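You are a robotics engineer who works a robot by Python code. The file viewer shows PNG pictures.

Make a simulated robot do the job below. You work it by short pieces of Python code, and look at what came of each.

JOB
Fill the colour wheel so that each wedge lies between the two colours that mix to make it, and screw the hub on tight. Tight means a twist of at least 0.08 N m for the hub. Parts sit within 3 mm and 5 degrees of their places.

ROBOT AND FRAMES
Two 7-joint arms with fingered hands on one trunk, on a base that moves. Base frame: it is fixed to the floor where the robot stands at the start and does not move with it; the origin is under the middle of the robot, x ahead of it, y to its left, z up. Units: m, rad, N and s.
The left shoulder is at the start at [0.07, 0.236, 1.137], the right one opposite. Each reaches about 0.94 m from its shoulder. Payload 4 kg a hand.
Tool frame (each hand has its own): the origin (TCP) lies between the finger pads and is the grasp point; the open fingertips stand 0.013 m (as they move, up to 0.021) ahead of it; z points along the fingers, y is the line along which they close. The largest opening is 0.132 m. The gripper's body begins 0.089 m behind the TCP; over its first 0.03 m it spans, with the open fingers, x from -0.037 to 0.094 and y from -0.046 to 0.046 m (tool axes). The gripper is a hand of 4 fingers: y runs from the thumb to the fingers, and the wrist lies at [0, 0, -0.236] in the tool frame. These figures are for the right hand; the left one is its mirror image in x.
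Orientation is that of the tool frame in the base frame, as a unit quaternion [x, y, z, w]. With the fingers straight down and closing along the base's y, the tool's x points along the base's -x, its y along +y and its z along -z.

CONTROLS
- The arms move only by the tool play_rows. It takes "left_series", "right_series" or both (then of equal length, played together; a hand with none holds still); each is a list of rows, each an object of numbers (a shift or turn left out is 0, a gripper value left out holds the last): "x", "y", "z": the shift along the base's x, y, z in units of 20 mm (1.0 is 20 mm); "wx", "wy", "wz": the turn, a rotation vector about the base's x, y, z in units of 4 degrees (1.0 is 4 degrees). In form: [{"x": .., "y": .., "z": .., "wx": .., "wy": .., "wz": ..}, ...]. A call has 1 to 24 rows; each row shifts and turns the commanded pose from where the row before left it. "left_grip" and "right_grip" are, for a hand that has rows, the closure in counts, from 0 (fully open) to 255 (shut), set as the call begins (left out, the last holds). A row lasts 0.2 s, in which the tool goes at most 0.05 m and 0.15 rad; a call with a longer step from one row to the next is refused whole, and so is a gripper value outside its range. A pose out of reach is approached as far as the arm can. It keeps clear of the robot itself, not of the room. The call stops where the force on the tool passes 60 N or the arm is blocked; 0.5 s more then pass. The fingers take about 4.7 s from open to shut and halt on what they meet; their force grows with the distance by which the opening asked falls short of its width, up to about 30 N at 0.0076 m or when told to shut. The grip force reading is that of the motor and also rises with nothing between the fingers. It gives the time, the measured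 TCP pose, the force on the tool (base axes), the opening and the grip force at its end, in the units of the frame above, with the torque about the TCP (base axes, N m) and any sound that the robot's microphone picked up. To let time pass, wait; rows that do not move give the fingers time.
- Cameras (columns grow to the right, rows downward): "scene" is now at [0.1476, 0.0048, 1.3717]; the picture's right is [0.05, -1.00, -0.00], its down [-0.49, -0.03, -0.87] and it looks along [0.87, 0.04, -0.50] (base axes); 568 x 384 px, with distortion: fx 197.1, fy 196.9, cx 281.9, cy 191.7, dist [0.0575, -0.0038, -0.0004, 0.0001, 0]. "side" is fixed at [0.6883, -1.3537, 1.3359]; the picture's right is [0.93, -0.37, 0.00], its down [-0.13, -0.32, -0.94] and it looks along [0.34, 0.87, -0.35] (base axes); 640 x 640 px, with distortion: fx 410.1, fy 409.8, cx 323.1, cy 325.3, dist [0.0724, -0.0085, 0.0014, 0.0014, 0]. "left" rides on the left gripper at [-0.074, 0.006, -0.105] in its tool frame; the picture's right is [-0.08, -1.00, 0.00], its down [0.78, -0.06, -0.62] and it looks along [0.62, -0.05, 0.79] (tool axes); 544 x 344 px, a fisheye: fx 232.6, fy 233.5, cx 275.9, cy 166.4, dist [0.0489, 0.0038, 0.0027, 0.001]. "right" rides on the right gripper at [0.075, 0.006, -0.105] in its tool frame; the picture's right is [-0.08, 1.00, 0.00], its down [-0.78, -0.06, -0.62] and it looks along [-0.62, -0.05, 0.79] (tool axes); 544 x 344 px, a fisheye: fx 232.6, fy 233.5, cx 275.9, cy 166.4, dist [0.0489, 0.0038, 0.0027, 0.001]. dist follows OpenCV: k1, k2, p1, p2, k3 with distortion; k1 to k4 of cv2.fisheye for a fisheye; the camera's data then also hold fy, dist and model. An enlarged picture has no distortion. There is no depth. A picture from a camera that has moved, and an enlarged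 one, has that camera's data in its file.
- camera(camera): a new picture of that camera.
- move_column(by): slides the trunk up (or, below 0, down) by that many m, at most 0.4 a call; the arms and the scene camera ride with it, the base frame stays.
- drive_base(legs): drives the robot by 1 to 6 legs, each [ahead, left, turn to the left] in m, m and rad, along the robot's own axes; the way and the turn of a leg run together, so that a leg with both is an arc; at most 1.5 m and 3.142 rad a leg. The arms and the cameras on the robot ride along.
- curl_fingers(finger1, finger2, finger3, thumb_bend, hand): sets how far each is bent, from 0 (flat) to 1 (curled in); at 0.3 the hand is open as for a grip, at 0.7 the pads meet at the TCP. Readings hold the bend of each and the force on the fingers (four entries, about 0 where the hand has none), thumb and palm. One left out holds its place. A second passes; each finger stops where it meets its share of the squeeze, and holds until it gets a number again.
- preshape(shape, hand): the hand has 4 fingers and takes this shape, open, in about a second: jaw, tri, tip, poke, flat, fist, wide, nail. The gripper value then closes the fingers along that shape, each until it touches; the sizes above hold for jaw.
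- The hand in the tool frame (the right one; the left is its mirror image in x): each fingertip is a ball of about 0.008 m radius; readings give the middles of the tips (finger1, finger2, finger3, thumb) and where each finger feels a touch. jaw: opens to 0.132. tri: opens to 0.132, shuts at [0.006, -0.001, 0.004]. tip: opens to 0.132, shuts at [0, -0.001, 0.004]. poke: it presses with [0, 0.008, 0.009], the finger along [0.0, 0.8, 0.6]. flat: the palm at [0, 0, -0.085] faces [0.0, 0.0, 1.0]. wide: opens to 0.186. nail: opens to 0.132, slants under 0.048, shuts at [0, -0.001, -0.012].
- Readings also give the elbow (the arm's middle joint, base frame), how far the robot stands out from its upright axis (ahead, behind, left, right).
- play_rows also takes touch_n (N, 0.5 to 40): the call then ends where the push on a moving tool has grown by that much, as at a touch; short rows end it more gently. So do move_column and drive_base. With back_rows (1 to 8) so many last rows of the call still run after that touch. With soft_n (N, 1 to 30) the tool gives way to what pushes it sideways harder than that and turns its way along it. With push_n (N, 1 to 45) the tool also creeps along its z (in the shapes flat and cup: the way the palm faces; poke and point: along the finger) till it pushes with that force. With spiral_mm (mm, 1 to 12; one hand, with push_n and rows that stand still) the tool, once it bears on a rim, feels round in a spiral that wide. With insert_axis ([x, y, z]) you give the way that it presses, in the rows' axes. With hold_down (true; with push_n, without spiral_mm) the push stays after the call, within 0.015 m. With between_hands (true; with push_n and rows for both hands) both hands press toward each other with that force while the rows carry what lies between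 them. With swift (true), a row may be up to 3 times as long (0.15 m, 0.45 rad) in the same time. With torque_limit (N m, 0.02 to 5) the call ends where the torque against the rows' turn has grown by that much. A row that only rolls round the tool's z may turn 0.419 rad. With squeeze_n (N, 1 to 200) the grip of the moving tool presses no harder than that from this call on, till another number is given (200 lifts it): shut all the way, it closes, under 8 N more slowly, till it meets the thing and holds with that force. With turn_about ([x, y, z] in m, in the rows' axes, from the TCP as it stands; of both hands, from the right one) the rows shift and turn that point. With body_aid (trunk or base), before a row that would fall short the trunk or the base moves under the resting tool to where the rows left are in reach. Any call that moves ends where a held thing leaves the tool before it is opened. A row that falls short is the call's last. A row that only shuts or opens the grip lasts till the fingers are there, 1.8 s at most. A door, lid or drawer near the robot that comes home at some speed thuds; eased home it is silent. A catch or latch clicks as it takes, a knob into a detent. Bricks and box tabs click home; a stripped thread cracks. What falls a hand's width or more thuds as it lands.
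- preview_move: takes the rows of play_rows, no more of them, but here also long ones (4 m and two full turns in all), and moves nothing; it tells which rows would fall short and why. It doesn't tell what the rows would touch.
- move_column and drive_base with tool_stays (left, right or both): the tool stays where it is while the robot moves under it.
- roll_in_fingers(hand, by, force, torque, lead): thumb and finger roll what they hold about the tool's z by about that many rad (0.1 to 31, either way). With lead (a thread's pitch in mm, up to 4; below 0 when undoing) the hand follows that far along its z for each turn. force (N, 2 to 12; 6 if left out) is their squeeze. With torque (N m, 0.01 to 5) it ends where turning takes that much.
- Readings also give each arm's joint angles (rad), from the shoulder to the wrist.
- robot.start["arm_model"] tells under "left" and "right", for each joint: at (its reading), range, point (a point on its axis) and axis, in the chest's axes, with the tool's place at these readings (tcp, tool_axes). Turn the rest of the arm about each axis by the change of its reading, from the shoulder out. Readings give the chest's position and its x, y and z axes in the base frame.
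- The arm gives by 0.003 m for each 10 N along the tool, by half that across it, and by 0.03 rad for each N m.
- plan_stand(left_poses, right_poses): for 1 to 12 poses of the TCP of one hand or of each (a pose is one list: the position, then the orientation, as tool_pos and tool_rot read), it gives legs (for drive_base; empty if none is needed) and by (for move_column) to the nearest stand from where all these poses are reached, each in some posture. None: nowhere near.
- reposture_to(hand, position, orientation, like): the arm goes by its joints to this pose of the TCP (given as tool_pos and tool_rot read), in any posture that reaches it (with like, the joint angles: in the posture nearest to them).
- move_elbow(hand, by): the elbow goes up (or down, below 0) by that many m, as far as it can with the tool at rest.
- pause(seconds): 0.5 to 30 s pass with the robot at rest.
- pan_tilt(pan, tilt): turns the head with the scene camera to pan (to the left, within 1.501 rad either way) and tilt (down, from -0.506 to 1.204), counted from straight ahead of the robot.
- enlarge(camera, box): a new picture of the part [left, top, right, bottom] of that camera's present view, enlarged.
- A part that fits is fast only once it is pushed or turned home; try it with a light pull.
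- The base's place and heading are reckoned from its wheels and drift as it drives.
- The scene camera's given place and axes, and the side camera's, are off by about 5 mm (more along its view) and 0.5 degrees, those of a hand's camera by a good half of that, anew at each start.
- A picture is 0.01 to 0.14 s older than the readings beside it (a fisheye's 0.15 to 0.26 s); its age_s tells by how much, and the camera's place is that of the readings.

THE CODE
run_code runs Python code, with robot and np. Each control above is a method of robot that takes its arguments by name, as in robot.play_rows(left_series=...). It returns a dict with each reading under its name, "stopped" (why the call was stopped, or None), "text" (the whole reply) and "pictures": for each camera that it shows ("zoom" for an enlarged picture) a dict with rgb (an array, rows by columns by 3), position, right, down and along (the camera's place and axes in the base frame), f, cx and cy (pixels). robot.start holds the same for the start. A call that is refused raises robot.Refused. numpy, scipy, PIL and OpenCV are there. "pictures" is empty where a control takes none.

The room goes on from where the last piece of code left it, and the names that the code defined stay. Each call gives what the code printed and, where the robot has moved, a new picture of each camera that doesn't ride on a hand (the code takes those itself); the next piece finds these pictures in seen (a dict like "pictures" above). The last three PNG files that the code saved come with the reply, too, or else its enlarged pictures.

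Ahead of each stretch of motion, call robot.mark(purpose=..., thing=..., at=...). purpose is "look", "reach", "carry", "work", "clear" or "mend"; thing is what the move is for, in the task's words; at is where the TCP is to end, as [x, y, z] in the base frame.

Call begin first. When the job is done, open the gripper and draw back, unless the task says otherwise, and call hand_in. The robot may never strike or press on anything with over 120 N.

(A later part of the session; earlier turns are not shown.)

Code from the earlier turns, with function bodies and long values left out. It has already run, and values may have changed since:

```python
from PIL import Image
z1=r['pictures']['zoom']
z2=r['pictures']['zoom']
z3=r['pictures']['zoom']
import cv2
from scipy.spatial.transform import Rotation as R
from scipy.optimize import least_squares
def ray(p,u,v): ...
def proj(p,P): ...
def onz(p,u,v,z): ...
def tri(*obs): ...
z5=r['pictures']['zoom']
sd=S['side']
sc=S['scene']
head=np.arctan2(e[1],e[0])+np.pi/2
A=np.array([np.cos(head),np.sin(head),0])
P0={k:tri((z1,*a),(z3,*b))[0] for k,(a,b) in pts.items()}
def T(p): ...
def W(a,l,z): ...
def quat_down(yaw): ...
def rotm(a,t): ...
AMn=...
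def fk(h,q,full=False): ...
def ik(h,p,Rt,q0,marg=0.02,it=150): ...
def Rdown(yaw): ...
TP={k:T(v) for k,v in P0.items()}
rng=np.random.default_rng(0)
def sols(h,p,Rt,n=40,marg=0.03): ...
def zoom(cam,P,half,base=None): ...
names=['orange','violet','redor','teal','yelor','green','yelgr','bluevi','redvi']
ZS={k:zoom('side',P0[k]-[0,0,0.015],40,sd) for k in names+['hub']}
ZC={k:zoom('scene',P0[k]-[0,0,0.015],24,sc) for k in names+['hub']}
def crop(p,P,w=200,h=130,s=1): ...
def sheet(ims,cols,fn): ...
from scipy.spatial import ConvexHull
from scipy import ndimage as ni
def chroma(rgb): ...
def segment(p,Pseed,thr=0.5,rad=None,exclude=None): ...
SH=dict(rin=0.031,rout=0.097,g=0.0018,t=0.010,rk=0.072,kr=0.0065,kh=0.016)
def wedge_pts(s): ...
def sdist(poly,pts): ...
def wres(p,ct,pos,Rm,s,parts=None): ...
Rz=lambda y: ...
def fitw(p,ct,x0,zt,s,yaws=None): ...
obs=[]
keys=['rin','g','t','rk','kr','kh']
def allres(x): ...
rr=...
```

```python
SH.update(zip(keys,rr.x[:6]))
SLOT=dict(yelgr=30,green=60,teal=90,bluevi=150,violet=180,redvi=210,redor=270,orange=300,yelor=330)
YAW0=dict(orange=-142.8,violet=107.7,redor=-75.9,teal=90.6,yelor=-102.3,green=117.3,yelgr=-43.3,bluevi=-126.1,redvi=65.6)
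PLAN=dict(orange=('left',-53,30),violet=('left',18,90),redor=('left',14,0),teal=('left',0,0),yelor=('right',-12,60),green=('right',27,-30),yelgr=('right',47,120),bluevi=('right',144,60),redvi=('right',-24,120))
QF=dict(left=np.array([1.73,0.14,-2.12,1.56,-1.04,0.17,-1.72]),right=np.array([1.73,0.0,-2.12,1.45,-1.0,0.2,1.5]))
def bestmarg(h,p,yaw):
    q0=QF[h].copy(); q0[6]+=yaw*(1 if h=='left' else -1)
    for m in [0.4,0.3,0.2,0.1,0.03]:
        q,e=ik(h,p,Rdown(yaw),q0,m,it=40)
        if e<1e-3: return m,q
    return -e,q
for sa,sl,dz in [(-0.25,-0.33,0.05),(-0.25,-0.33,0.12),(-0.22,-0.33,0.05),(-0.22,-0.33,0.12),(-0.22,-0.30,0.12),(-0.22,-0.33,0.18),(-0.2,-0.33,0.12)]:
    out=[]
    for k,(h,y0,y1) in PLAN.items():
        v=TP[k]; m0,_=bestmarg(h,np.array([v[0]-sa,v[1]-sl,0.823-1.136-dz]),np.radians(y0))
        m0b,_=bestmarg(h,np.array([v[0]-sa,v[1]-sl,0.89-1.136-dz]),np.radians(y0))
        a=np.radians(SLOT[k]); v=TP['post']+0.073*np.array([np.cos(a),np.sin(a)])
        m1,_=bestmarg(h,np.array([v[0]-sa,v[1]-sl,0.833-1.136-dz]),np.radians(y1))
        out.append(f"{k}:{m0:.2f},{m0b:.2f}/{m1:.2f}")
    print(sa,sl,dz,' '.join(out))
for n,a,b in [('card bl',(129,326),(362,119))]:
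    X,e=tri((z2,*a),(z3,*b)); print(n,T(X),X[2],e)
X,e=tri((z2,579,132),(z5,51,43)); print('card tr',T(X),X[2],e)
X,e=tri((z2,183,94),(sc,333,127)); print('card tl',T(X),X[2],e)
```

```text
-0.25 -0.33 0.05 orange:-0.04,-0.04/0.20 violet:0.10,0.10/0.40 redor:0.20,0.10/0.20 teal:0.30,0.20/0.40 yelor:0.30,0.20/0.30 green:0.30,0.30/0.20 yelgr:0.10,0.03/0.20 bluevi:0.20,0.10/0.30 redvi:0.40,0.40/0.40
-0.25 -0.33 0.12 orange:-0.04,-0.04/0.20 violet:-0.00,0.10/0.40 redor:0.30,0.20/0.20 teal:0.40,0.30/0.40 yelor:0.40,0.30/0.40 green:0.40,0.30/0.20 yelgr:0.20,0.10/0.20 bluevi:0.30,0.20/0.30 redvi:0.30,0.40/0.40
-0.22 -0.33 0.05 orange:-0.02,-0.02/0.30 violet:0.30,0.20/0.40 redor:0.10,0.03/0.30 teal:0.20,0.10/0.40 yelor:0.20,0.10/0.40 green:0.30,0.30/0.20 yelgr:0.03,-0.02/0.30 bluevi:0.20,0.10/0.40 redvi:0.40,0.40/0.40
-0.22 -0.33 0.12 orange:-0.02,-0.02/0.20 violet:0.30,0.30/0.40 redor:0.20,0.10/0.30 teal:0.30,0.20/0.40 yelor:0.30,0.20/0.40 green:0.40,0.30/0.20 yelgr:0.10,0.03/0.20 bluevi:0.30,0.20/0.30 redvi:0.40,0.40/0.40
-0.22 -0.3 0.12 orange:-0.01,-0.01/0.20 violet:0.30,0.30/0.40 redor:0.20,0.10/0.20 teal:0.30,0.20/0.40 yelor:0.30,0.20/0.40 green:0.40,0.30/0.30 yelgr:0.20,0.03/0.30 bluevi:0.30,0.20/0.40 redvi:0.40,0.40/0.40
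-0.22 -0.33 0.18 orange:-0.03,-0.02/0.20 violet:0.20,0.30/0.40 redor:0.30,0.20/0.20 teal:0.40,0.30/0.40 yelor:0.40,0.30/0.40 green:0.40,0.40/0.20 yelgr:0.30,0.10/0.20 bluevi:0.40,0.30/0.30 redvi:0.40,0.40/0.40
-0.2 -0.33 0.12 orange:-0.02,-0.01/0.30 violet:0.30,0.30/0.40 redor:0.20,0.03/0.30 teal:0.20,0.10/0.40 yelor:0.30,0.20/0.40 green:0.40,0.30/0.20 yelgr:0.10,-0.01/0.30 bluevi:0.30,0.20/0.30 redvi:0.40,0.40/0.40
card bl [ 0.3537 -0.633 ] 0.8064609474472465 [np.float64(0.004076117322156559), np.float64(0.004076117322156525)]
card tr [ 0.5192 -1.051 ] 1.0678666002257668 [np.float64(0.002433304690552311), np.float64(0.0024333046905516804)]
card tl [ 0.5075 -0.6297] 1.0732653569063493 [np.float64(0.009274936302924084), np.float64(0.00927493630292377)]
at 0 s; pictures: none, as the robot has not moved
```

```python
def show(r,h=None):
    print('stopped:',r['stopped'],'clock',r['clock'],'base',r['robot x, y, heading'],'chest',r['chest position'])
    for hh in ([h] if h else ['left','right']):
        print(' ',hh,'pos',r[hh+'_tool_pos'],'rot',r[hh+'_tool_rot'],'F',r[hh+'_wrist_force'],'w',r[hh+'_grip_width'],'gf',r[hh+'_finger_force'],'q',r[hh+'_joint angles'])
def leg_to(r,xy,th):
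    x,y,h=r['robot x, y, heading']; d=Rz(-h)[:2,:2]@(np.array(xy[:2])-[x,y]); t=th-h
    V=np.eye(2) if abs(t)<1e-6 else np.array([[np.sin(t)/t,-(1-np.cos(t))/t],[(1-np.cos(t))/t,np.sin(t)/t]])
    v=np.linalg.solve(V,d); return [float(v[0]),float(v[1]),float(t)]
robot.mark(purpose='reach',thing='colour wheel on the table',at=W(0.205,-0.106,1.193).round(3).tolist())
r=robot.move_column(by=0.12); show(r)
lg=leg_to(r,W(-0.43,-0.33,0),head); print(lg, W(-0.43,-0.33,0))
r=robot.drive_base(legs=[lg]); show(r)
print(T(np.r_[r['robot x, y, heading'][:2],0.797]))
```

```text
stopped: None clock 2.0 base [0.0047, -0.0011, -0.001] chest [0.0051, 0.0009, 1.2555]
  left pos [0.4322, 0.2237, 1.1928] rot [-0.001, 1.0, -0.001, -0.001] F [0.4, 0.6, -0.4] w 0.1319 gf 0.0 q [-0.316, 2.555, 0.738, 2.073, -1.143, 0.852, -1.904]
  right pos [0.5022, -0.2502, 1.204] rot [0.0, 1.0, 0.001, 0.0] F [0.0, -0.2, -0.1] w 0.1318 gf 0.1 q [-0.553, 2.553, 0.88, 1.751, -1.428, 0.777, 0.923]
[0.4157184858543868, -0.7800849492515578, 0.647850666227027] [ 0.6353 -0.5984  0.    ]
stopped: None clock 6.9 base [0.634, -0.5955, 0.651] chest [0.6378, -0.5909, 1.2563]
  left pos [0.842, -0.1542, 1.1935] rot [-0.321, 0.947, -0.001, -0.001] F [1.0, -0.4, -0.3] w 0.1319 gf 0.1 q [-0.316, 2.555, 0.738, 2.073, -1.143, 0.853, -1.902]
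  right pos [1.185, -0.4883, 1.2049] rot [-0.32, 0.947, 0.001, 0.0] F [0.0, 0.5, -0.2] w 0.1318 gf 0.1 q [-0.553, 2.555, 0.88, 1.751, -1.429, 0.778, 0.923]
[-0.4293 -0.3269]
at 7 s; pictures: scene, side
```

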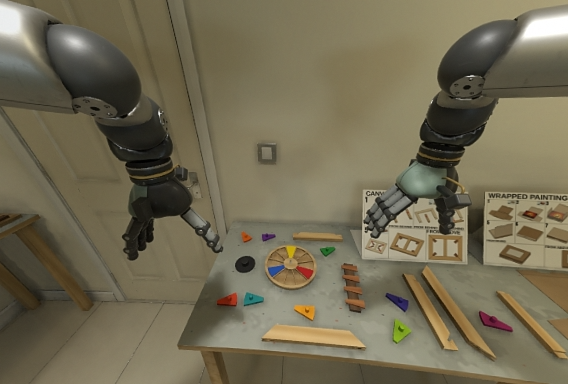

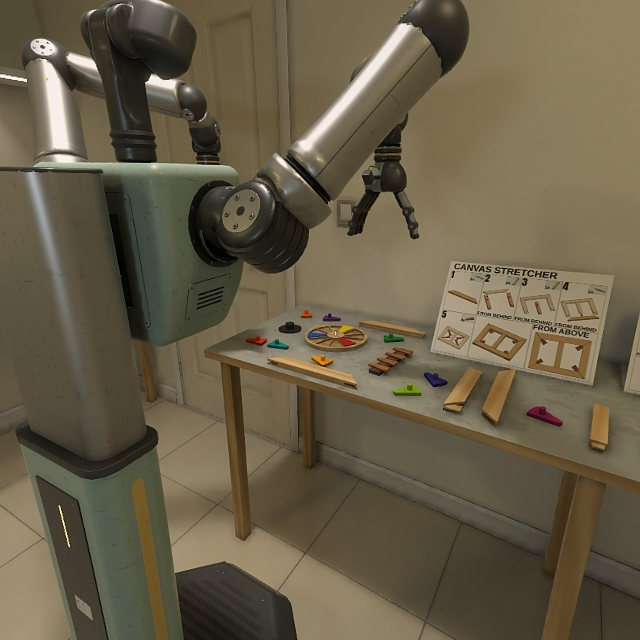

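```python
r_mid=r; sc1=seen['scene']
ZC1={k:zoom('scene',P0[k]-[0,0,0.015],30,sc1) for k in names+['hub']}
for k in names:
    m,ct=segment(ZC1[k],P0[k]-[0,0,0.014]); x,e=fitw(ZC1[k],ct,P0[k],0.80,SH,yaws=[np.radians(YAW0[k])+head])
    print(k,x[:2],x[:2]-P0[k][:2],round((np.degrees(x[2]-head)+180)%360-180,1),round(e,2))
zw1=zoom('scene',P0['post']-[0,0,0.02],38,sc1)
zws=zoom('side',P0['post']-[0,0,0.02],36,sd)
Image.fromarray(zw1['rgb']).resize((1136,768),Image.LANCZOS).save('a.png')
Image.fromarray(zws['rgb'][150:490]).resize((1280,680),Image.LANCZOS).save('b.png')
```

```text
orange [1.2013 0.1184] [0.0027 0.0041] -142.9 0.23
violet [1.2714 0.0421] [0.0045 0.0036] 107.2 0.27
redor [ 0.9572 -0.0821] [0.0011 0.0041] -76.3 0.33
teal [ 1.0079 -0.1371] [0.0026 0.004 ] 90.3 0.26
yelor [ 1.1012 -0.3122] [0.0023 0.0021] -102.6 0.27
green [ 1.3838 -0.2317] [0.0037 0.0012] 116.8 0.51
yelgr [ 1.2452 -0.5588] [ 0.0007 -0.0019] -43.4 0.54
bluevi [ 1.3408 -0.5362] [ 0.0008 -0.0024] -126.2 0.5
redvi [ 1.465  -0.7608] [-0.0044 -0.0046] 65.1 0.5
at 7 s; pictures: a.png, b.png
```

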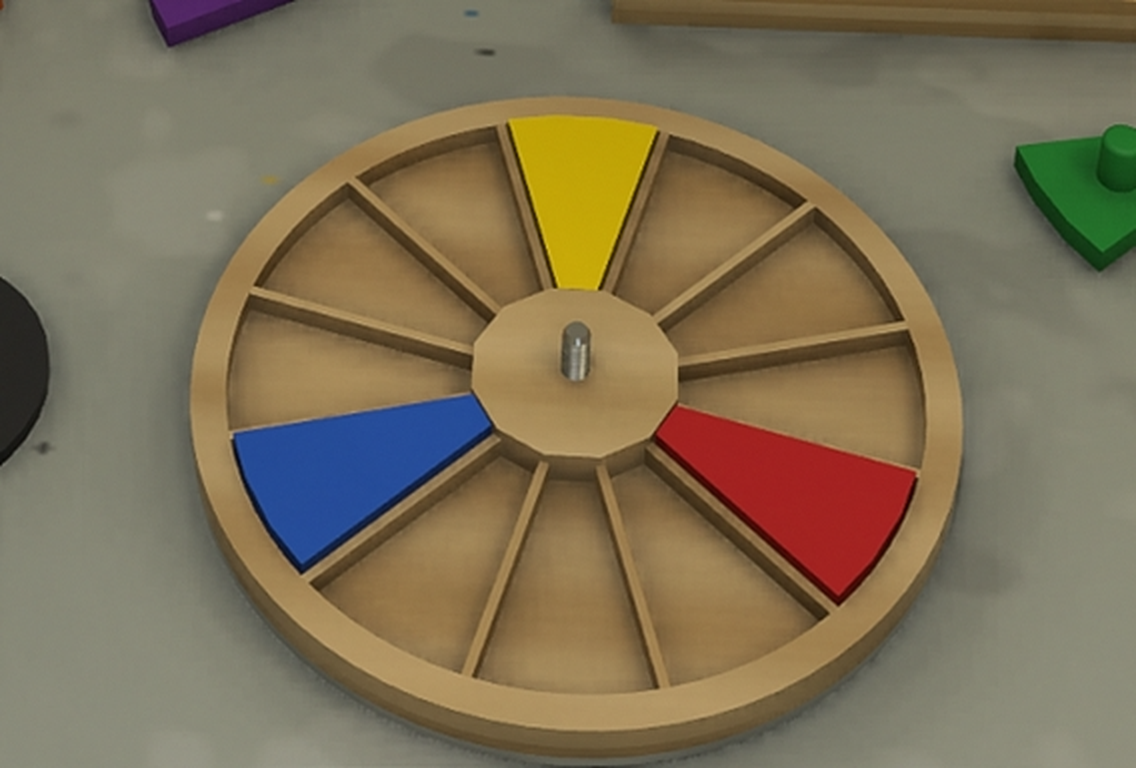

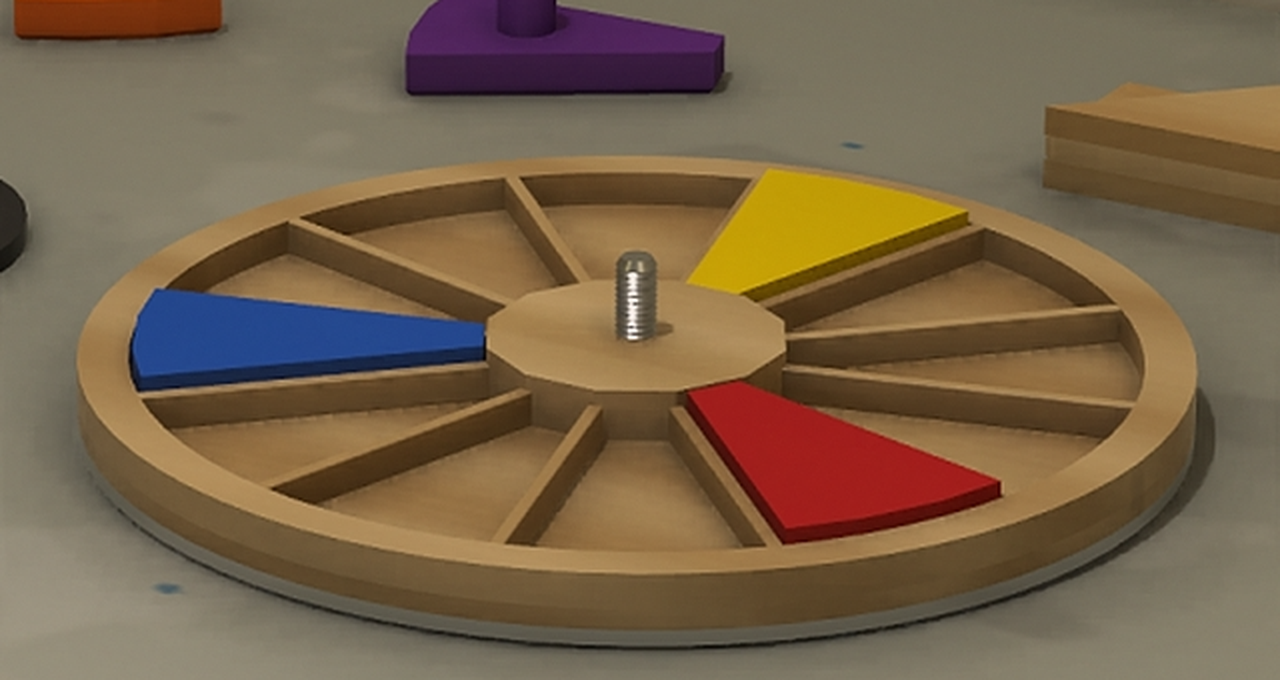

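```python
lg=leg_to(r,W(-0.22,-0.327,0),r['robot x, y, heading'][2]); print(lg)
r=robot.drive_base(legs=[lg]); show(r)
robot.mark(purpose='look',thing='colour wheel and wedges',at=r['left_tool_pos'])
r=robot.pan_tilt(pan=0.0,tilt=1.0); show(r)
print(T(np.r_[r['robot x, y, heading'][:2],0.797])); print(r['text'])
r_st=r
```

```text
[0.20932466742094347, -0.0009492847567001466, 0.0]
stopped: None clock 9.4 base [0.8028, -0.4632, 0.657] chest [0.8105, -0.4624, 1.2559]
  left pos [1.0126, -0.026, 1.193] rot [-0.323, 0.947, -0.001, -0.001] F [-0.2, 0.5, 0.0] w 0.1319 gf 0.0 q [-0.316, 2.555, 0.74, 2.073, -1.143, 0.853, -1.902]
  right pos [1.3567, -0.3576, 1.2036] rot [-0.323, 0.947, 0.0, -0.001] F [0.6, -0.6, -0.7] w 0.1318 gf 0.1 q [-0.552, 2.555, 0.88, 1.751, -1.429, 0.778, 0.923]
stopped: None clock 10.7 base [0.8027, -0.4633, 0.657] chest [0.8096, -0.4644, 1.2566]
  left pos [1.0122, -0.0263, 1.1931] rot [-0.323, 0.947, -0.001, -0.001] F [-0.3, -1.1, 0.1] w 0.1319 gf 0.1 q [-0.316, 2.557, 0.738, 2.073, -1.143, 0.853, -1.902]
  right pos [1.3564, -0.3579, 1.2038] rot [-0.323, 0.947, 0.0, -0.001] F [0.0, -0.3, 0.3] w 0.1318 gf 0.0 q [-0.553, 2.555, 0.88, 1.749, -1.429, 0.778, 0.923]
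[-0.215  -0.3231]
clock: 10.7
left_tool_pos: [1.0122, -0.0263, 1.1931]
left_tool_rot: [-0.323, 0.947, -0.001, -0.001]
left_wrist_force: [-0.3, -1.1, 0.1]
left_ft_torque: [0.0, 0.0, -0.01]
left_grip_width: 0.1319
left_finger_force: 0.1
left_shape: jaw
left_bend: [0.3, 0.3, 0.3, 0.3]
left_finger forces: [0.0, 0.1, 0.0, 0.0, 0.0, 0.0]
left_fingertips: [[-0.0228, 0.0751, 0.0052], [-0.0004, 0.074, 0.0048], [0.0229, 0.0741, 0.0051], [-0.0001, -0.0761, 0.0041]]
left_joint angles: [-0.316, 2.557, 0.738, 2.073, -1.143, 0.853, -1.902]
left_elbow: [0.7052, -0.0285, 1.5345]
right_tool_pos: [1.3564, -0.3579, 1.2038]
right_tool_rot: [-0.323, 0.947, 0.0, -0.001]
right_wrist_force: [0.0, -0.3, 0.3]
right_ft_torque: [0.01, 0.02, -0.01]
right_grip_width: 0.1318
right_finger_force: 0.0
right_shape: jaw
right_bend: [0.3, 0.3, 0.3, 0.3]
right_finger forces: [0.1, 0.0, 0.0, 0.0, 0.0, 0.0]
right_fingertips: [[0.0234, 0.0737, 0.0058], [-0.0006, 0.074, 0.0051], [-0.0231, 0.0739, 0.0044], [-0.0001, -0.0751, 0.0038]]
right_joint angles: [-0.553, 2.555, 0.88, 1.749, -1.429, 0.778, 0.923]
right_elbow: [1.2498, -0.6371, 1.5055]
trunk travel left (down, up): [-0.736, 0.204]
robot x, y, heading: [0.8027, -0.4633, 0.657]
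stands out: [0.556, 0.288, 0.491, 0.491]
chest position: [0.8096, -0.4644, 1.2566]
chest axes: [[0.7926, 0.6098, -0.0029], [-0.6098, 0.7926, 0.0], [0.0023, 0.0018, 1.0]]
head pan, tilt: [0.0, 1.0]
at 11 s; pictures: scene, side
```

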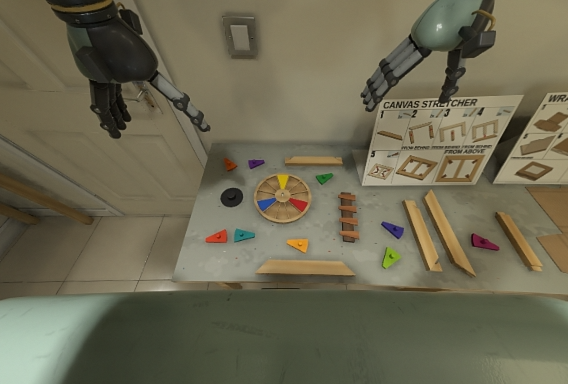

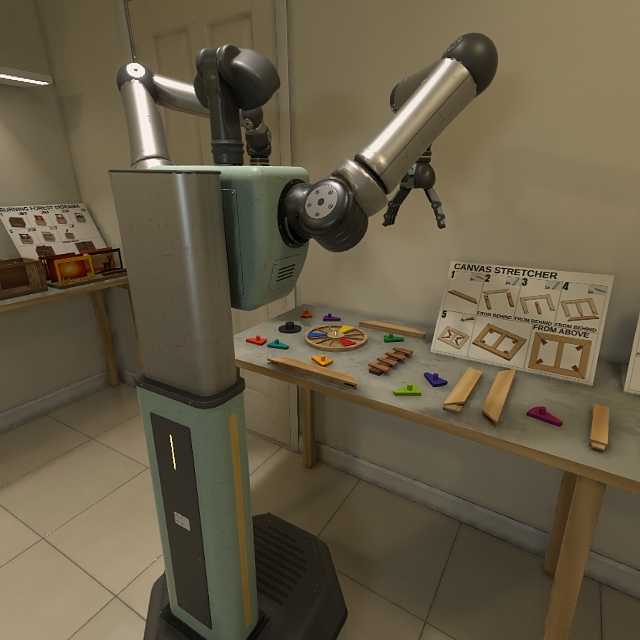

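```python
sc2=seen['scene']; print({a:b for a,b in sc2.items() if a!='rgb'})
ZC2={k:zoom('scene',P0[k]-[0,0,0.015],36,sc2) for k in names+['hub']}
zw2=zoom('scene',P0['post']-[0,0,0.02],44,sc2)
zw2b=zoom('scene',P0['post']-[0,0,0.02]+0.055*A,22,sc2)
for k in names:
    m,ct=segment(ZC2[k],P0[k]-[0,0,0.014]); x,e=fitw(ZC2[k],ct,P0[k],0.80,SH,yaws=[np.radians(YAW0[k])+head])
    print(k,x[:2],x[:2]-P0[k][:2],round((np.degrees(x[2]-head)+180)%360-180,1),round(e,2))
Image.fromarray(zw2['rgb']).resize((1136,768),Image.LANCZOS).save('a.png')
Image.fromarray(zw2b['rgb']).resize((1136,768),Image.LANCZOS).save('b.png')
sheet([crop(ZC2[k],P0[k]-[0,0,0.015],130,100) for k in ZS],4,'c.png')
```

```text
{'position': array([ 0.9061, -0.3891,  1.4506]), 'right': array([ 0.6094, -0.7928,  0.    ]), 'down': array([-0.6683, -0.5137, -0.538 ]), 'along': array([ 0.4265,  0.3279, -0.843 ]), 'f': 197.1, 'cx': 281.9, 'cy': 191.7, 'fy': 196.9, 'dist': array([ 0.0575, -0.0038, -0.0004,  0.0001,  0.    ]), 'model': 'radial', 'age_s': 0.044}
orange [1.2042 0.1191] [0.0056 0.0048] -143.1 0.6
violet [1.2744 0.0427] [0.0076 0.0042] 107.2 0.37
redor [ 0.9601 -0.0812] [0.004 0.005] -76.4 0.32
teal [ 1.0108 -0.1363] [0.0055 0.0048] 90.3 0.24
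yelor [ 1.1043 -0.3115] [0.0053 0.0028] -102.6 0.33
green [ 1.3867 -0.2317] [0.0067 0.0012] 116.7 0.44
yelgr [ 1.248  -0.5583] [ 0.0035 -0.0014] -43.5 0.4
bluevi [ 1.3437 -0.5357] [ 0.0037 -0.0018] -126.4 0.48
redvi [ 1.4674 -0.7597] [-0.002  -0.0035] 65.4 0.71
at 11 s; pictures: a.png, b.png, c.png
```

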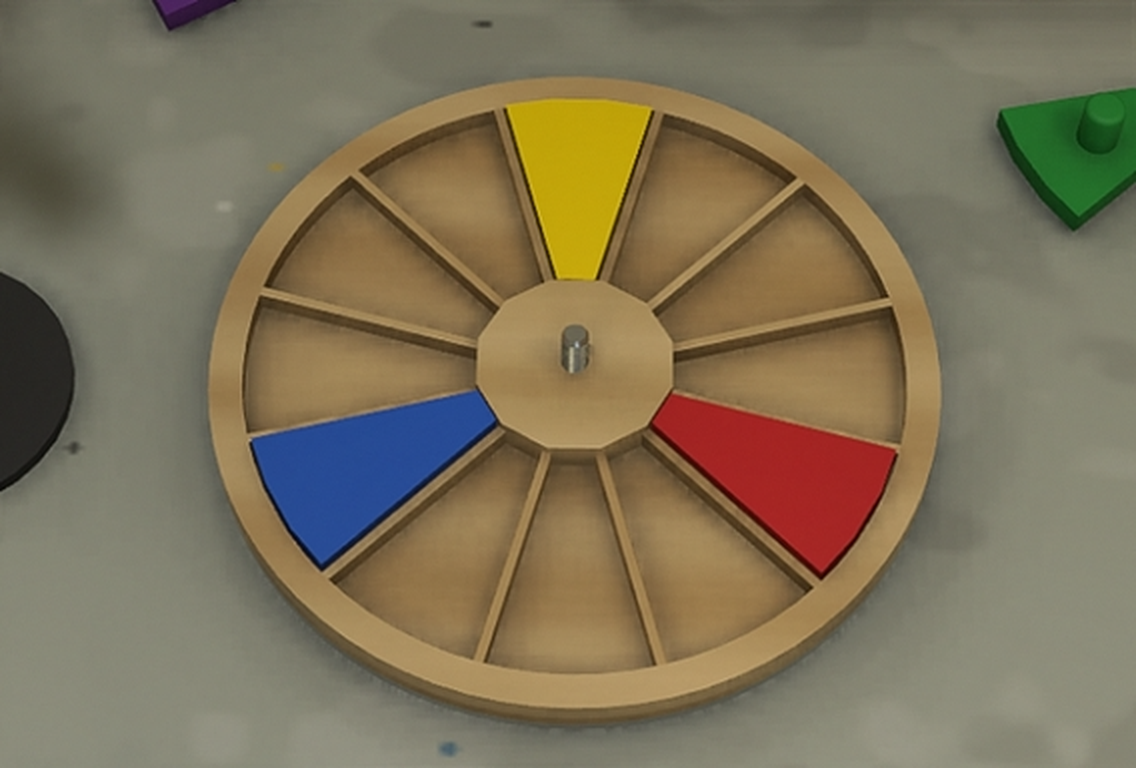

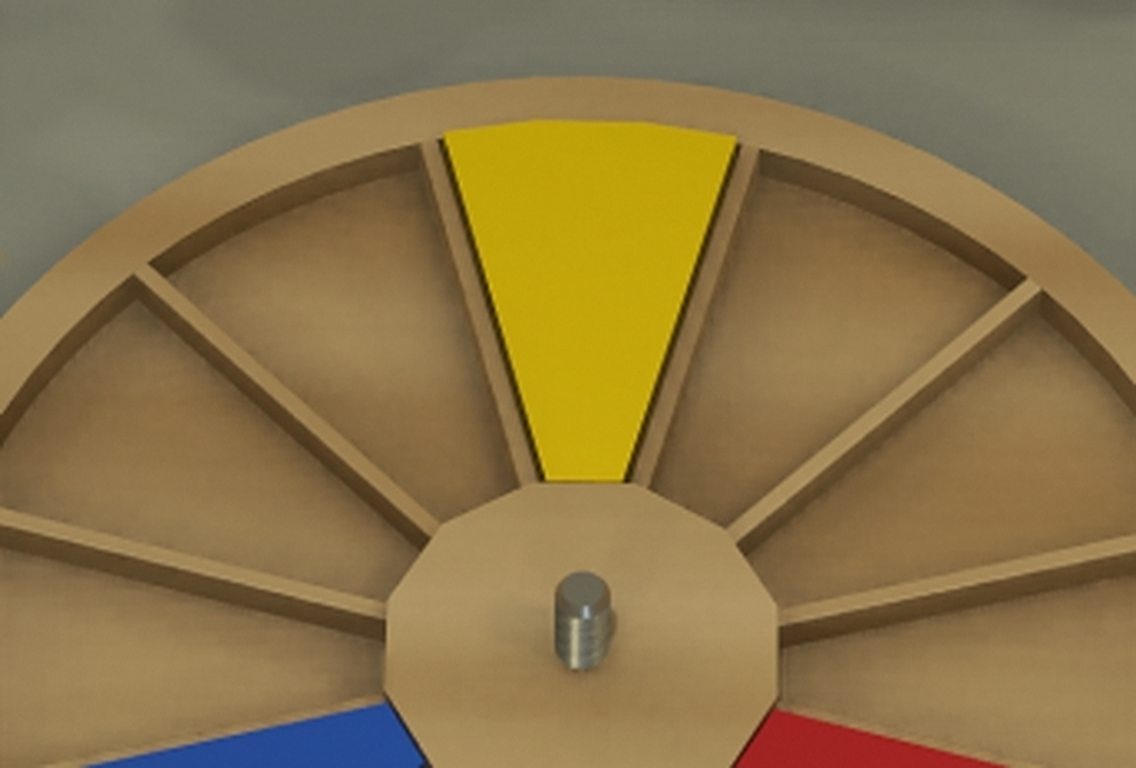

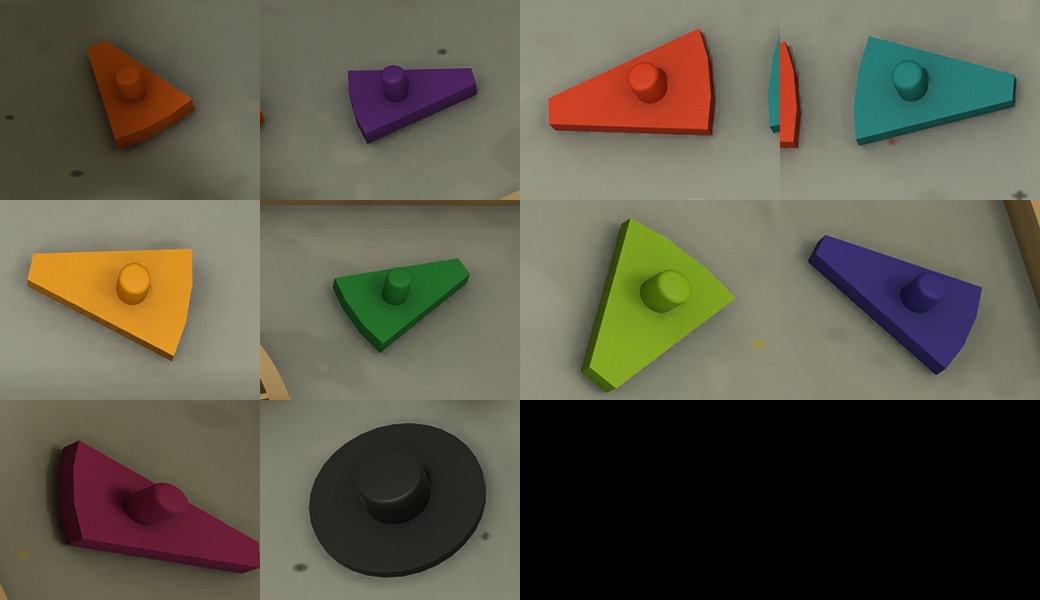

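```python
src=r'''
def camfix(p,d):
    q=dict(p); Rm=R.from_rotvec(d[3:6]).as_matrix()
    M=R.from_matrix(np.c_[p['right'],p['down'],p['along']]).as_matrix(); M=Rm@M
    q['position']=np.array(p['position'])+d[:3]; q['right'],q['down'],q['along']=M.T; return q
def camset(p,ref):
    q=dict(p)
    for k in ('position','right','down','along'): q[k]=ref[k]
    return q
def pj(p,P):
    if 'dist' in p: return proj(p,P)
    D=np.atleast_2d(P)-p['position']; z=D@p['along']
    return np.c_[p['f']*(D@p['right'])/z+p['cx'],p.get('fy',p['f'])*(D@p['down'])/z+p['cy']]
def wpoly(s):
    a=np.radians(15); wi=s['rin']*np.tan(a)-s['g']/np.cos(a); ao=a-np.arcsin(s.get('g2',s['g'])/s['rout'])
    return np.array([[s['rin'],-wi]]+[[s['rout']*np.cos(t),s['rout']*np.sin(t)] for t in np.linspace(-ao,ao,4)]+[[s['rin'],wi]])
def seg(a,b,n,m=0.12):
    a=np.array(a,float);b=np.array(b,float); t=np.linspace(m,1-m,n)[:,None]; return np.c_[a+(b-a)*t,np.tile((b-a)/np.linalg.norm(b-a),(n,1))]
def arc(r,z,th): return np.c_[r*np.cos(th),r*np.sin(th),np.full(len(th),z),-np.sin(th),np.cos(th),0*th]
def knob_edges(kr,z0,z1,b,c,n=4):
    v=c-[0,0,z1]; az=np.arctan2(v[1],v[0]); el=np.arctan2(v[2],np.hypot(v[0],v[1])); E=[]
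    da=np.arccos(min(0.99,kr/np.hypot(v[0],v[1])))
    for sg in (1,-1):
        x,y=kr*np.cos(az+sg*da),kr*np.sin(az+sg*da); E.append(seg([x,y,z0],[x,y,z1-b],n))
    E.append(arc(kr,z0,az+np.linspace(-1.2,1.2,2*n)))
    th=np.linspace(1.8,2*np.pi-1.8,2*n); ph=np.arctan2(-np.cos(th)*np.cos(el)+kr/np.linalg.norm(v),np.sin(el)); a=arc(1,0,az+th)
    a[:,:2]*=(kr-b+b*np.cos(ph))[:,None]; a[:,2]=z1-b+b*np.sin(ph); E.append(a)
    return E
def wedge_edges(s,c):
    o=wpoly(s)-[s['rk'],0]; E=[];V=[]; t=s['t']; ns=[14,4,4,4,14,4]; fv=[]
    for i in range(6):
        a,b=o[i],o[(i+1)%6]; nrm=np.array([b[1]-a[1],a[0]-b[0],0]); nrm/=np.linalg.norm(nrm); d=c-np.r_[(a+b)/2,0]; fv.append(nrm@d/np.linalg.norm(d))
    for i in range(6):
        a,b=o[i],o[(i+1)%6]
        E.append(seg([*a,t],[*b,t],ns[i])); V+=[not(0<fv[i]<0.12)]*ns[i]
        E.append(seg([*a,0],[*b,0],ns[i])); V+=[fv[i]>0.12]*ns[i]
        E.append(seg([*a,0],[*a,t],2,0.3)); V+=[max(fv[i],fv[i-1])>0.15 and min(fv[i],fv[i-1])<0]*2
    for e in knob_edges(s['kr'],t,t+s['kh'],0.002,c): E.append(e); V+=[True]*len(e)
    return np.vstack(E),np.array(V)
def hub_edges(s,c):
    az=np.arctan2(c[1],c[0])
    E=[arc(s['hr'],s['ht'],az+np.linspace(0,2*np.pi,48,endpoint=False)),arc(s['hr'],0,az+np.linspace(-1.1,1.1,18))]+knob_edges(s['hkr'],s['ht'],s['hh'],0.002,c,5)
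    E=np.vstack(E); return E,np.ones(len(E),bool)
def wheel_edges(s,c):
    E=[];V=[]; zd=-s['dz']; o=wpoly(s)
    def add(e,M,v=True): E.append(np.c_[e[:,:3]@M.T,e[:,3:]@M.T]); V.extend([v]*len(e))
    hw=s['ab']*np.tan(np.radians(15)); ns=[12,3,3,3,12,3]
    for i in range(12):
        M=rotm([0,0,1],np.radians(30*i)); fixed=i%4==0
        add(seg([s['ab'],-hw,0],[s['ab'],hw,0],3,0.25),M,not fixed)
        add(arc(s['ri'],zd,np.radians(np.linspace(-11,11,7))),M,not fixed)
        add(arc(s['ro'],zd,np.radians(np.linspace(-12,12,5))),M)
        for sg in (1,-1):
            M2=M@rotm([0,0,1],np.radians(15*sg)); add(seg([0.034,-sg*s['hd'],zd],[0.096,-sg*s['hd'],zd],8,0.05),M2,not fixed)
        if fixed:
            for j in range(5): add(seg([*o[j],0],[*o[j+1],0],ns[j]),M)
    return np.vstack(E),np.array(V)
def match(p,E,V,rng_px,minc=3.0,sig=0.8):
    if '_sm' not in p or p['_sm'][0]!=sig: p['_sm']=(sig,ni.gaussian_filter(np.sqrt(p['rgb'].astype(float)+6)*20,(sig,sig,0)))
    im=p['_sm'][1]; H,Wd=im.shape[:2]
    front=(E[:,:3]-p['position'])@p['along']>0.02
    u=pj(p,E[:,:3]); t=pj(p,E[:,:3]+1e-4*E[:,3:])-u; t/=np.linalg.norm(t,axis=1)[:,None]+1e-12; n=np.c_[-t[:,1],t[:,0]]
    ok=V&front&(u[:,0]>3)&(u[:,0]<Wd-4)&(u[:,1]>3)&(u[:,1]<H-4)
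    ss=np.arange(-rng_px-1,rng_px+1.01,0.25); prof=0
    for o in (-2,-1,0,1,2):
        q=u[:,None,:]+n[:,None,:]*ss[None,:,None]+t[:,None,:]*o
        prof=prof+np.stack([ni.map_coordinates(im[...,c],[q[...,1],q[...,0]],order=1,mode='nearest') for c in range(3)],2)/5
    g=np.linalg.norm(ni.gaussian_filter1d(prof,1.6,axis=1,order=1),axis=2)*4
    pk=(g[:,1:-1]>=g[:,:-2])&(g[:,1:-1]>g[:,2:])&(g[:,1:-1]>minc)&(np.abs(ss[1:-1])<=rng_px)[None]
    sc_=np.where(pk,np.sqrt(g[:,1:-1])*np.exp(-0.5*(ss[1:-1]/(0.6*rng_px))**2)[None],0)
    j=sc_.argmax(1)+1; ok&=sc_.max(1)>0; i=np.arange(len(j))
    den=g[i,j-1]-2*g[i,j]+g[i,j+1]; off=ss[j]+0.25*np.clip(0.5*(g[i,j-1]-g[i,j+1])/np.where(np.abs(den)<1e-9,-1,den),-1,1)
    return ok,u+n*off[:,None],n
def place(fn,s,pos,Rm,p,c=None):
    E,V=fn(s,Rm.T@(p['position']-pos) if c is None else c); return np.c_[E[:,:3]@Rm.T+pos,E[:,3:]@Rm.T],V
def edgefit(model,x0,ranges,prior=None,xs=None,nfev=8,fs=0.5):
    # model(x) -> list of (picture,E,V)
    x=np.array(x0,float)
    for rg in ranges:
        M=[match(p,E,V,rg) for p,E,V in model(x)]
        def res(x):
            o=[((pj(p,E[m[0],:3])-m[1][m[0]])*m[2][m[0]]).sum(1) if m[0].any() else np.zeros(0) for (p,E,V),m in zip(model(x),M)]
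            o=np.concatenate(o); f=max(fs,rg/5)
            o=np.sign(o)*f*np.sqrt(np.log1p((o/f)**2))
            return np.r_[o,prior(x)] if prior else o
        r_=least_squares(res,x,x_scale='jac' if xs is None else xs,max_nfev=nfev); x=r_.x
    n=sum(m[0].sum() for m in M)
    try: sdv=np.sqrt(np.diag(np.linalg.inv(r_.jac.T@r_.jac)))*0.5
    except Exception: sdv=None
    return x,dict(n=int(n),med=float(np.median(np.abs(r_.fun[:n]))),sd=sdv)
def overlay(items,s=2,box=None):
    p=items[0][0]; im=cv2.resize(p['rgb'],None,fx=s,fy=s,interpolation=cv2.INTER_CUBIC)
    for k,(p,E,V) in enumerate(items):
        V=V&((E[:,:3]-p['position'])@p['along']>0.02)
        if not V.any(): continue
        for u in (pj(p,E[V,:3])+0.5)*s-0.5:
            if np.abs(u).max()<5000: cv2.circle(im,(int(round(u[0]*16)),int(round(u[1]*16))),18,[(0,255,255),(255,255,255),(255,0,255)][k%3],-1,cv2.LINE_AA,4)
    im=Image.fromarray(im); return im.crop(box) if box else im
'''
exec(src)
G=dict(SH); G.update(g2=G['g'],ab=0.0292,hd=0.0015,dz=0.003,ri=0.098,ro=0.108,hr=0.04,ht=0.005,hkr=0.015,hh=0.022)
# hand-picked start for the wheel in each view
def wheel_init(p,uv,z=0.8195):
    o=wpoly(G); M=[];D=[]
    for (ang,j),(u,v) in uv.items(): M.append(rotm([0,0,1],np.radians(ang))@np.r_[o[j],0]); D.append((u,v))
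    M=np.array(M);D=np.array(D)
    r_=least_squares(lambda x:(pj(p,M@Rz(x[3]).T+x[:3])-D).ravel(),np.r_[P0['post'][:2],z,head]); return r_.x,np.abs(r_.fun).max()
f2=lambda u,v,dv=0:((u+.5)/2-.5,(v+.5)/2-.5+dv)
w2,e=wheel_init(zw2,{(0,4):f2(506,104),(0,1):f2(652,107),(240,4):f2(896,449),(240,1):f2(823,573),(120,4):f2(322,565),(120,1):f2(252,438)}); print(w2,e)
w1,e=wheel_init(zw1,{(0,4):f2(508,119),(0,1):f2(659,127),(240,4):f2(917,472),(240,1):f2(839,597),(120,4):f2(302,567),(120,1):f2(235,434)}); print(w1,e)
ws,e=wheel_init(zws,{(0,4):f2(768,169,150),(0,1):f2(969,211,150),(240,4):f2(1000,481,150),(240,1):f2(786,529,150),(120,4):f2(142,376,150),(120,1):f2(156,289,150)}); print(ws,e)
print(head)
overlay([(zw2,*place(wheel_edges,G,w2[:3],Rz(w2[3]),zw2))]).save('a.png')
```

```text
[ 1.2133 -0.1559  0.8206  0.6388] 1.0437090952605672
[ 1.2094 -0.157   0.8204  0.64  ] 1.1005473616477843
[ 1.2104 -0.1517  0.8147  0.6416] 0.8530305594392757
0.646850666227027
at 11 s; pictures: a.png
```

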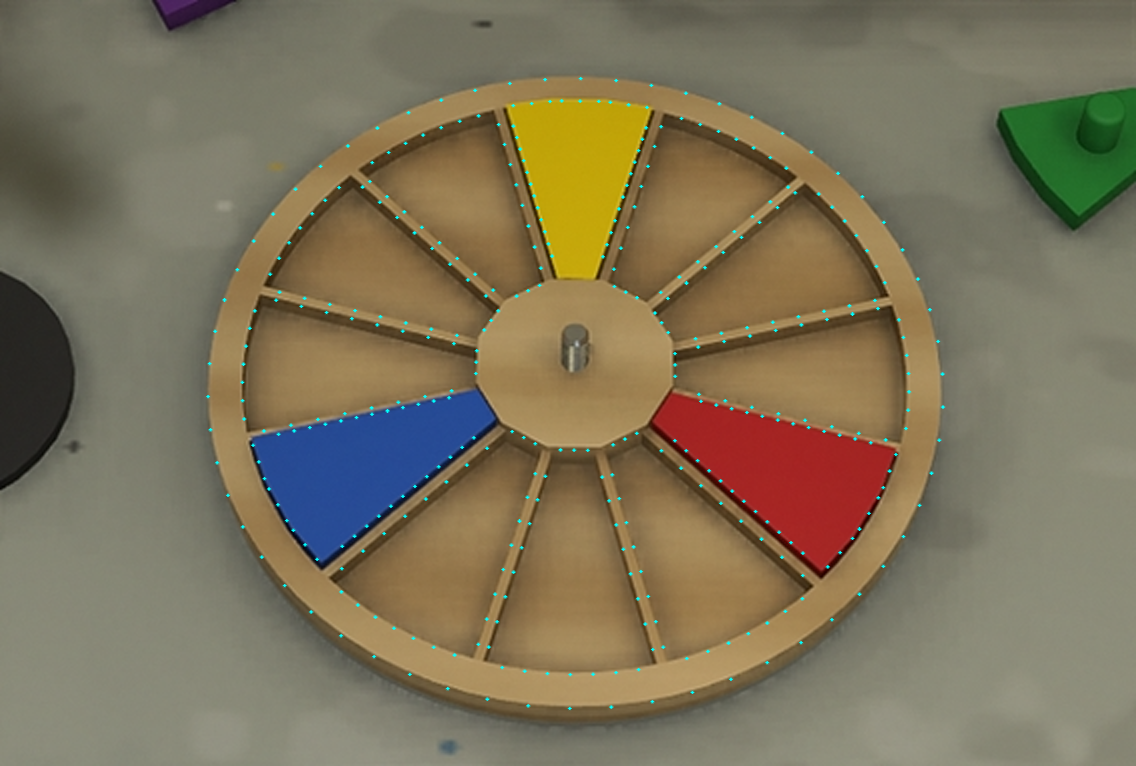

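```python
import time
t0=time.time()
views=[('side',ZS,zws,ws),('sc0',ZC,None,None),('sc1',ZC1,zw1,w1),('sc2',ZC2,zw2,w2)]
items=[]
for ci,(nm,Z,zw,wx) in enumerate(views):
    for k in names:
        if nm=='sc0' and k=='redvi': continue
        p=camfix(Z[k],np.zeros(6)); m,ct=segment(p,P0[k]-[0,0,0.014]); x,e=fitw(p,ct,P0[k],0.80,SH,yaws=[np.radians(YAW0[k])+head])
        x,info=edgefit(lambda x:[(p,*place(wedge_edges,G,x[:3],Rz(x[3]),p))],np.r_[x[:2],0.8,x[2]],[3,2],prior=lambda x:[(x[2]-0.8)/0.004])
        E,V=place(wedge_edges,G,x[:3],Rz(x[3]),p); items.append([ci,k,Z[k],match(p,E,V,1.5)])
    if zw is not None:
        for zz in ([zw,zw2b] if nm=='sc2' else [zw]):
            p=camfix(zz,np.zeros(6)); x,info=edgefit(lambda x:[(p,*place(wheel_edges,G,x[:3],Rz(x[3]),p))],wx,[3,2]); print(nm,x,info)
            E,V=place(wheel_edges,G,x[:3],Rz(x[3]),p); items.append([ci,'wheel',zz,match(p,E,V,2.0)])
gk=['rin','rout','g','g2','t','rk','kr','kh','ab','hd','dz','ri','ro']
def unpack(x):
    s=dict(G); s.update(zip(gk,x[:13])); return s,x[13:37].reshape(4,6),x[37],x[38:42],x[42:].reshape(9,3)
def item_model(x,it):
    s,cd,zt,wh,ww=unpack(x); ci,k,p0,_=it; p=camfix(p0,cd[ci])
    if k=='wheel': return (p,*place(wheel_edges,s,wh[:3],Rz(wh[3]),p))
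    w=ww[names.index(k)]; return (p,*place(wedge_edges,s,np.r_[w[:2],zt],Rz(w[2]),p))
def bres(x,f=None):
    o=[]
    for it in items:
        p,E,V=item_model(x,it); m=it[3]; o.append(((pj(p,E[m[0],:3])-m[1][m[0]])*m[2][m[0]]).sum(1))
    o=np.concatenate(o)
    if f: o=np.sign(o)*f*np.sqrt(np.log1p((o/f)**2))
    return np.r_[o,(unpack(x)[1]/np.r_[[0.005]*3,[0.009]*3]).ravel()]
xb=np.r_[[G[k] for k in gk],np.zeros(24),0.8,w1,np.concatenate([np.r_[P0[k][:2],np.radians(YAW0[k])+head] for k in names])]
def gn(fun,x,n):
    for i in range(n):
        r0=fun(x); J=np.stack([(fun(x+1e-6*np.eye(len(x))[j])-r0)/1e-6 for j in range(len(x))],1)
        dx=np.zeros(len(x)); w=np.ones(len(r0))
        for _ in range(6):
            dx=-np.linalg.lstsq(J*w[:,None],r0*w,rcond=None)[0]; rr_=r0+J@dx; w=1/np.sqrt(1+(rr_/0.4)**2); w[-24:]=1
        x=x+dx; print(i,np.median(np.abs(r0)),np.median(np.abs(rr_)),time.time()-t0)
    return x
xb=gn(bres,xb,2)
for it in items: it[3]=match(*item_model(xb,it),1.5)
xb=gn(bres,xb,2)
s_,cd,zt,wh,ww=unpack(xb); print({k:round(s_[k]*1000,2) for k in gk}); print(cd); print(zt,wh); print(ww)
```

```text
side [ 1.2102 -0.1519  0.815   0.6428] {'n': 380, 'med': 0.2565946366828381, 'sd': array([0.0002, 0.0004, 0.0002, 0.0004])}
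sc1 [ 1.2105 -0.1557  0.8193  0.6393] {'n': 391, 'med': 0.2893121453524812, 'sd': array([0.0001, 0.0001, 0.0002, 0.0004])}
sc2 [ 1.2141 -0.1549  0.8192  0.6378] {'n': 382, 'med': 0.2574991986071502, 'sd': array([0.0001, 0.0001, 0.0002, 0.0004])}
sc2 [ 1.2129 -0.1557  0.8213  0.6339] {'n': 184, 'med': 0.30714468192111877, 'sd': array([0.0001, 0.0001, 0.0002, 0.0004])}
0 5.163773692516181 0.1939698883555412 16.533567190170288
1 0.209274220557231 0.19409050161697228 21.318356037139893
0 0.19407070945242047 0.19341984087636338 27.271326303482056
1 0.19342259286842878 0.19335775194648772 31.875473260879517
{'rin': np.float64(29.17), 'rout': np.float64(96.4), 'g': np.float64(2.07), 'g2': np.float64(2.11), 't': np.float64(8.97), 'rk': np.float64(72.08), 'kr': np.float64(6.48), 'kh': np.float64(16.18), 'ab': np.float64(28.74), 'hd': np.float64(1.43), 'dz': np.float64(2.89), 'ri': np.float64(97.23), 'ro': np.float64(107.15)}
[[ 0.0036 -0.0017  0.0026 -0.0001  0.0019  0.002 ]
 [ 0.003   0.0037 -0.0006 -0.006   0.0037 -0.0067]
 [-0.0007 -0.0006 -0.0005 -0.0069  0.      0.0021]
 [-0.0058 -0.0014 -0.0015 -0.0081 -0.0014  0.0032]]
0.8034681094543114 [ 1.2063 -0.1622  0.8207  0.6431]
[[ 1.1938  0.1064 -1.8446]
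 [ 1.2635  0.0318  2.5237]
 [ 0.9537 -0.0912 -0.6803]
 [ 1.0039 -0.1454  2.2293]
 [ 1.0972 -0.3181 -1.1392]
 [ 1.3769 -0.238   2.6895]
 [ 1.2418 -0.5627 -0.1096]
 [ 1.3369 -0.54   -1.5516]
 [ 1.4623 -0.7637  1.7933]]
at 11 s; pictures: none, as the robot has not moved
```

```python
G.update({k:s_[k] for k in gk}); WH=wh.copy(); ZT=zt; WP={k:ww[i].copy() for i,k in enumerate(names)}; CD=cd.copy()
SIDE=camfix(sd,CD[0]); SCN=camfix(sc2,CD[3])
# hub size
hp=[camset(ZS['hub'],SIDE),camset(ZC2['hub'],SCN),camfix(ZC1['hub'],CD[2]),camfix(ZC['hub'],CD[1])]
def hubmodel(x):
    s=dict(G); s.update(hr=x[2],ht=x[3],hkr=x[4],hh=x[5]); return [(p,*place(hub_edges,s,np.r_[x[:2],ZT],np.eye(3),p)) for p in hp]
h0=tri((camset(z1,SIDE),182,238),(camfix(z3,CD[1]),162,201))[0]; print(h0)
xh,info=edgefit(hubmodel,np.r_[h0[:2],0.042,0.005,0.016,h0[2]-ZT],[6,4,2,1.5]); print(xh,info)
G.update(hr=xh[2],ht=xh[3],hkr=xh[4],hh=xh[5]); HUB=xh[:2].copy()
overlay([hubmodel(xh)[0]],2,(340,440,940,840)).save('a.png')
def chest(r): return np.array(r['chest position']),np.array(r['chest axes']).T
cp,cR=chest(r_st)
def ikw(h,p,yaw,q0=None):
    q0=QF[h].copy() if q0 is None else np.array(q0); 
    q0[6]=QF[h][6]+(yaw-0.657)*(1 if h=='left' else -1)
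    for m in [0.4,0.35,0.3,0.25,0.2,0.15,0.1,0.03]:
        q,e=ik(h,cR.T@(p-cp),cR.T@Rdown(yaw),q0,m,it=60)
        if e<1e-3: return m,q
    return -e,q
for h,k,yw in [('left','teal',WP['teal'][2]-np.pi/2),('left','violet',WP['violet'][2]-np.pi/2),('right','yelor',WP['yelor'][2]+np.pi/2),('right','green',WP['green'][2]-np.pi/2),('right','redvi',WP['redvi'][2]-np.pi/2)]:
    m,q=ikw(h,np.r_[WP[k][:2],0.95],yw); print(h,k,m,q)
    q0=np.array(r_st[h+'_joint angles'])
    for t in np.linspace(0,1,7):
        p,Rm,ps,_=fk(h,q0+(q-q0)*t,True); p=cR@p+cp; el=cR@ps[3]+cp; print('    ',T(p).round(2),p[2].round(2),Rm[:,2].round(2),T(el).round(2),el[2].round(2))
```

```text
[ 1.09   -0.009   0.8266]
[ 1.0899 -0.0107  0.042   0.0043  0.0158  0.0244] {'n': 357, 'med': 0.2720496898785555, 'sd': array([0.    , 0.    , 0.    , 0.    , 0.    , 0.0001])}
left teal 0.1 [ 1.9924  0.5616 -2.019   2.3998 -1.1688  0.0871 -1.3633]
     [ 0.21 -0.1 ] 1.2 [ 0.  0. -1.] [-0.03  0.08] 1.54
     [0.2  0.03] 1.19 [ 0.17 -0.16 -0.97] [-0.13  0.18] 1.48
     [0.19 0.04] 1.12 [ 0.23 -0.39 -0.89] [-0.17  0.24] 1.36
     [ 0.2  -0.05] 1.06 [ 0.16 -0.59 -0.79] [-0.11  0.26] 1.26
     [ 0.18 -0.18] 1.02 [-0.01 -0.62 -0.78] [-0.01  0.23] 1.22
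     [ 0.14 -0.24] 0.99 [-0.12 -0.42 -0.9 ] [0.09 0.16] 1.27
     [ 0.14 -0.19] 0.95 [ 0. -0. -1.] [0.14 0.07] 1.37
left violet 0.3 [ 1.8567  0.0981 -2.265   1.0242 -1.1255  0.5795 -1.8865]
     [ 0.21 -0.1 ] 1.2 [ 0.  0. -1.] [-0.03  0.08] 1.54
     [0.24 0.06] 1.21 [ 0.23 -0.32 -0.92] [-0.13  0.2 ] 1.45
     [0.26 0.12] 1.12 [ 0.33 -0.6  -0.72] [-0.14  0.25] 1.31
     [0.31 0.03] 1.0 [ 0.22 -0.8  -0.55] [-0.06  0.24] 1.2
     [ 0.34 -0.14] 0.93 [-0.07 -0.82 -0.57] [0.07 0.17] 1.17
     [ 0.36 -0.23] 0.89 [-0.24 -0.54 -0.81] [0.17 0.05] 1.23
     [ 0.45 -0.21] 0.95 [ 0.  0. -1.] [ 0.19 -0.08] 1.34
right yelor 0.1 [ 1.9586  0.3015 -1.9217  2.377  -1.1486  0.0965  2.2547]
     [ 0.29 -0.57] 1.21 [ 0.01  0.   -1.  ] [ 0.04 -0.73] 1.5
     [ 0.25 -0.74] 1.2 [ 0.16  0.11 -0.98] [-0.08 -0.84] 1.46
     [ 0.22 -0.75] 1.1 [ 0.21  0.35 -0.91] [-0.13 -0.9 ] 1.34
     [ 0.23 -0.62] 1.03 [ 0.13  0.6  -0.79] [-0.08 -0.9 ] 1.23
     [ 0.21 -0.44] 1.02 [-0.06  0.65 -0.75] [ 0.04 -0.85] 1.19
     [ 0.13 -0.34] 1.0 [-0.18  0.43 -0.88] [ 0.15 -0.75] 1.25
     [ 0.11 -0.38] 0.95 [ 0.  0. -1.] [ 0.18 -0.64] 1.38
right green 0.35 [ 1.9604  0.3822 -2.2156  1.5142 -1.0975  0.3864  0.6441]
     [ 0.29 -0.57] 1.21 [ 0.01  0.   -1.  ] [ 0.04 -0.73] 1.5
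     [ 0.27 -0.77] 1.21 [ 0.19  0.15 -0.97] [-0.08 -0.84] 1.46
     [ 0.24 -0.83] 1.11 [ 0.28  0.4  -0.87] [-0.13 -0.9 ] 1.35
     [ 0.27 -0.74] 0.99 [ 0.21  0.64 -0.74] [-0.08 -0.91] 1.23
     [ 0.31 -0.57] 0.94 [-0.01  0.71 -0.71] [ 0.03 -0.86] 1.19
     [ 0.32 -0.46] 0.92 [-0.16  0.49 -0.86] [ 0.14 -0.77] 1.24
     [ 0.38 -0.49] 0.95 [ 0.  0. -1.] [ 0.17 -0.67] 1.37
right redvi 0.4 [ 0.082   1.9851 -0.5638  1.7265 -1.0425  0.3379  0.544 ]
     [ 0.29 -0.57] 1.21 [ 0.01  0.   -1.  ] [ 0.04 -0.73] 1.5
     [ 0.3  -0.67] 1.19 [ 0.05 -0.03 -1.  ] [ 0.   -0.77] 1.5
     [ 0.29 -0.76] 1.17 [ 0.08 -0.05 -1.  ] [-0.03 -0.8 ] 1.49
     [ 0.26 -0.84] 1.13 [ 0.08 -0.06 -0.99] [-0.06 -0.82] 1.47
     [ 0.22 -0.9 ] 1.08 [ 0.07 -0.05 -1.  ] [-0.08 -0.85] 1.45
     [ 0.18 -0.94] 1.02 [ 0.04 -0.03 -1.  ] [-0.11 -0.87] 1.42
     [ 0.13 -0.96] 0.95 [ 0.  0. -1.] [-0.12 -0.89] 1.38
at 11 s; pictures: a.png
```

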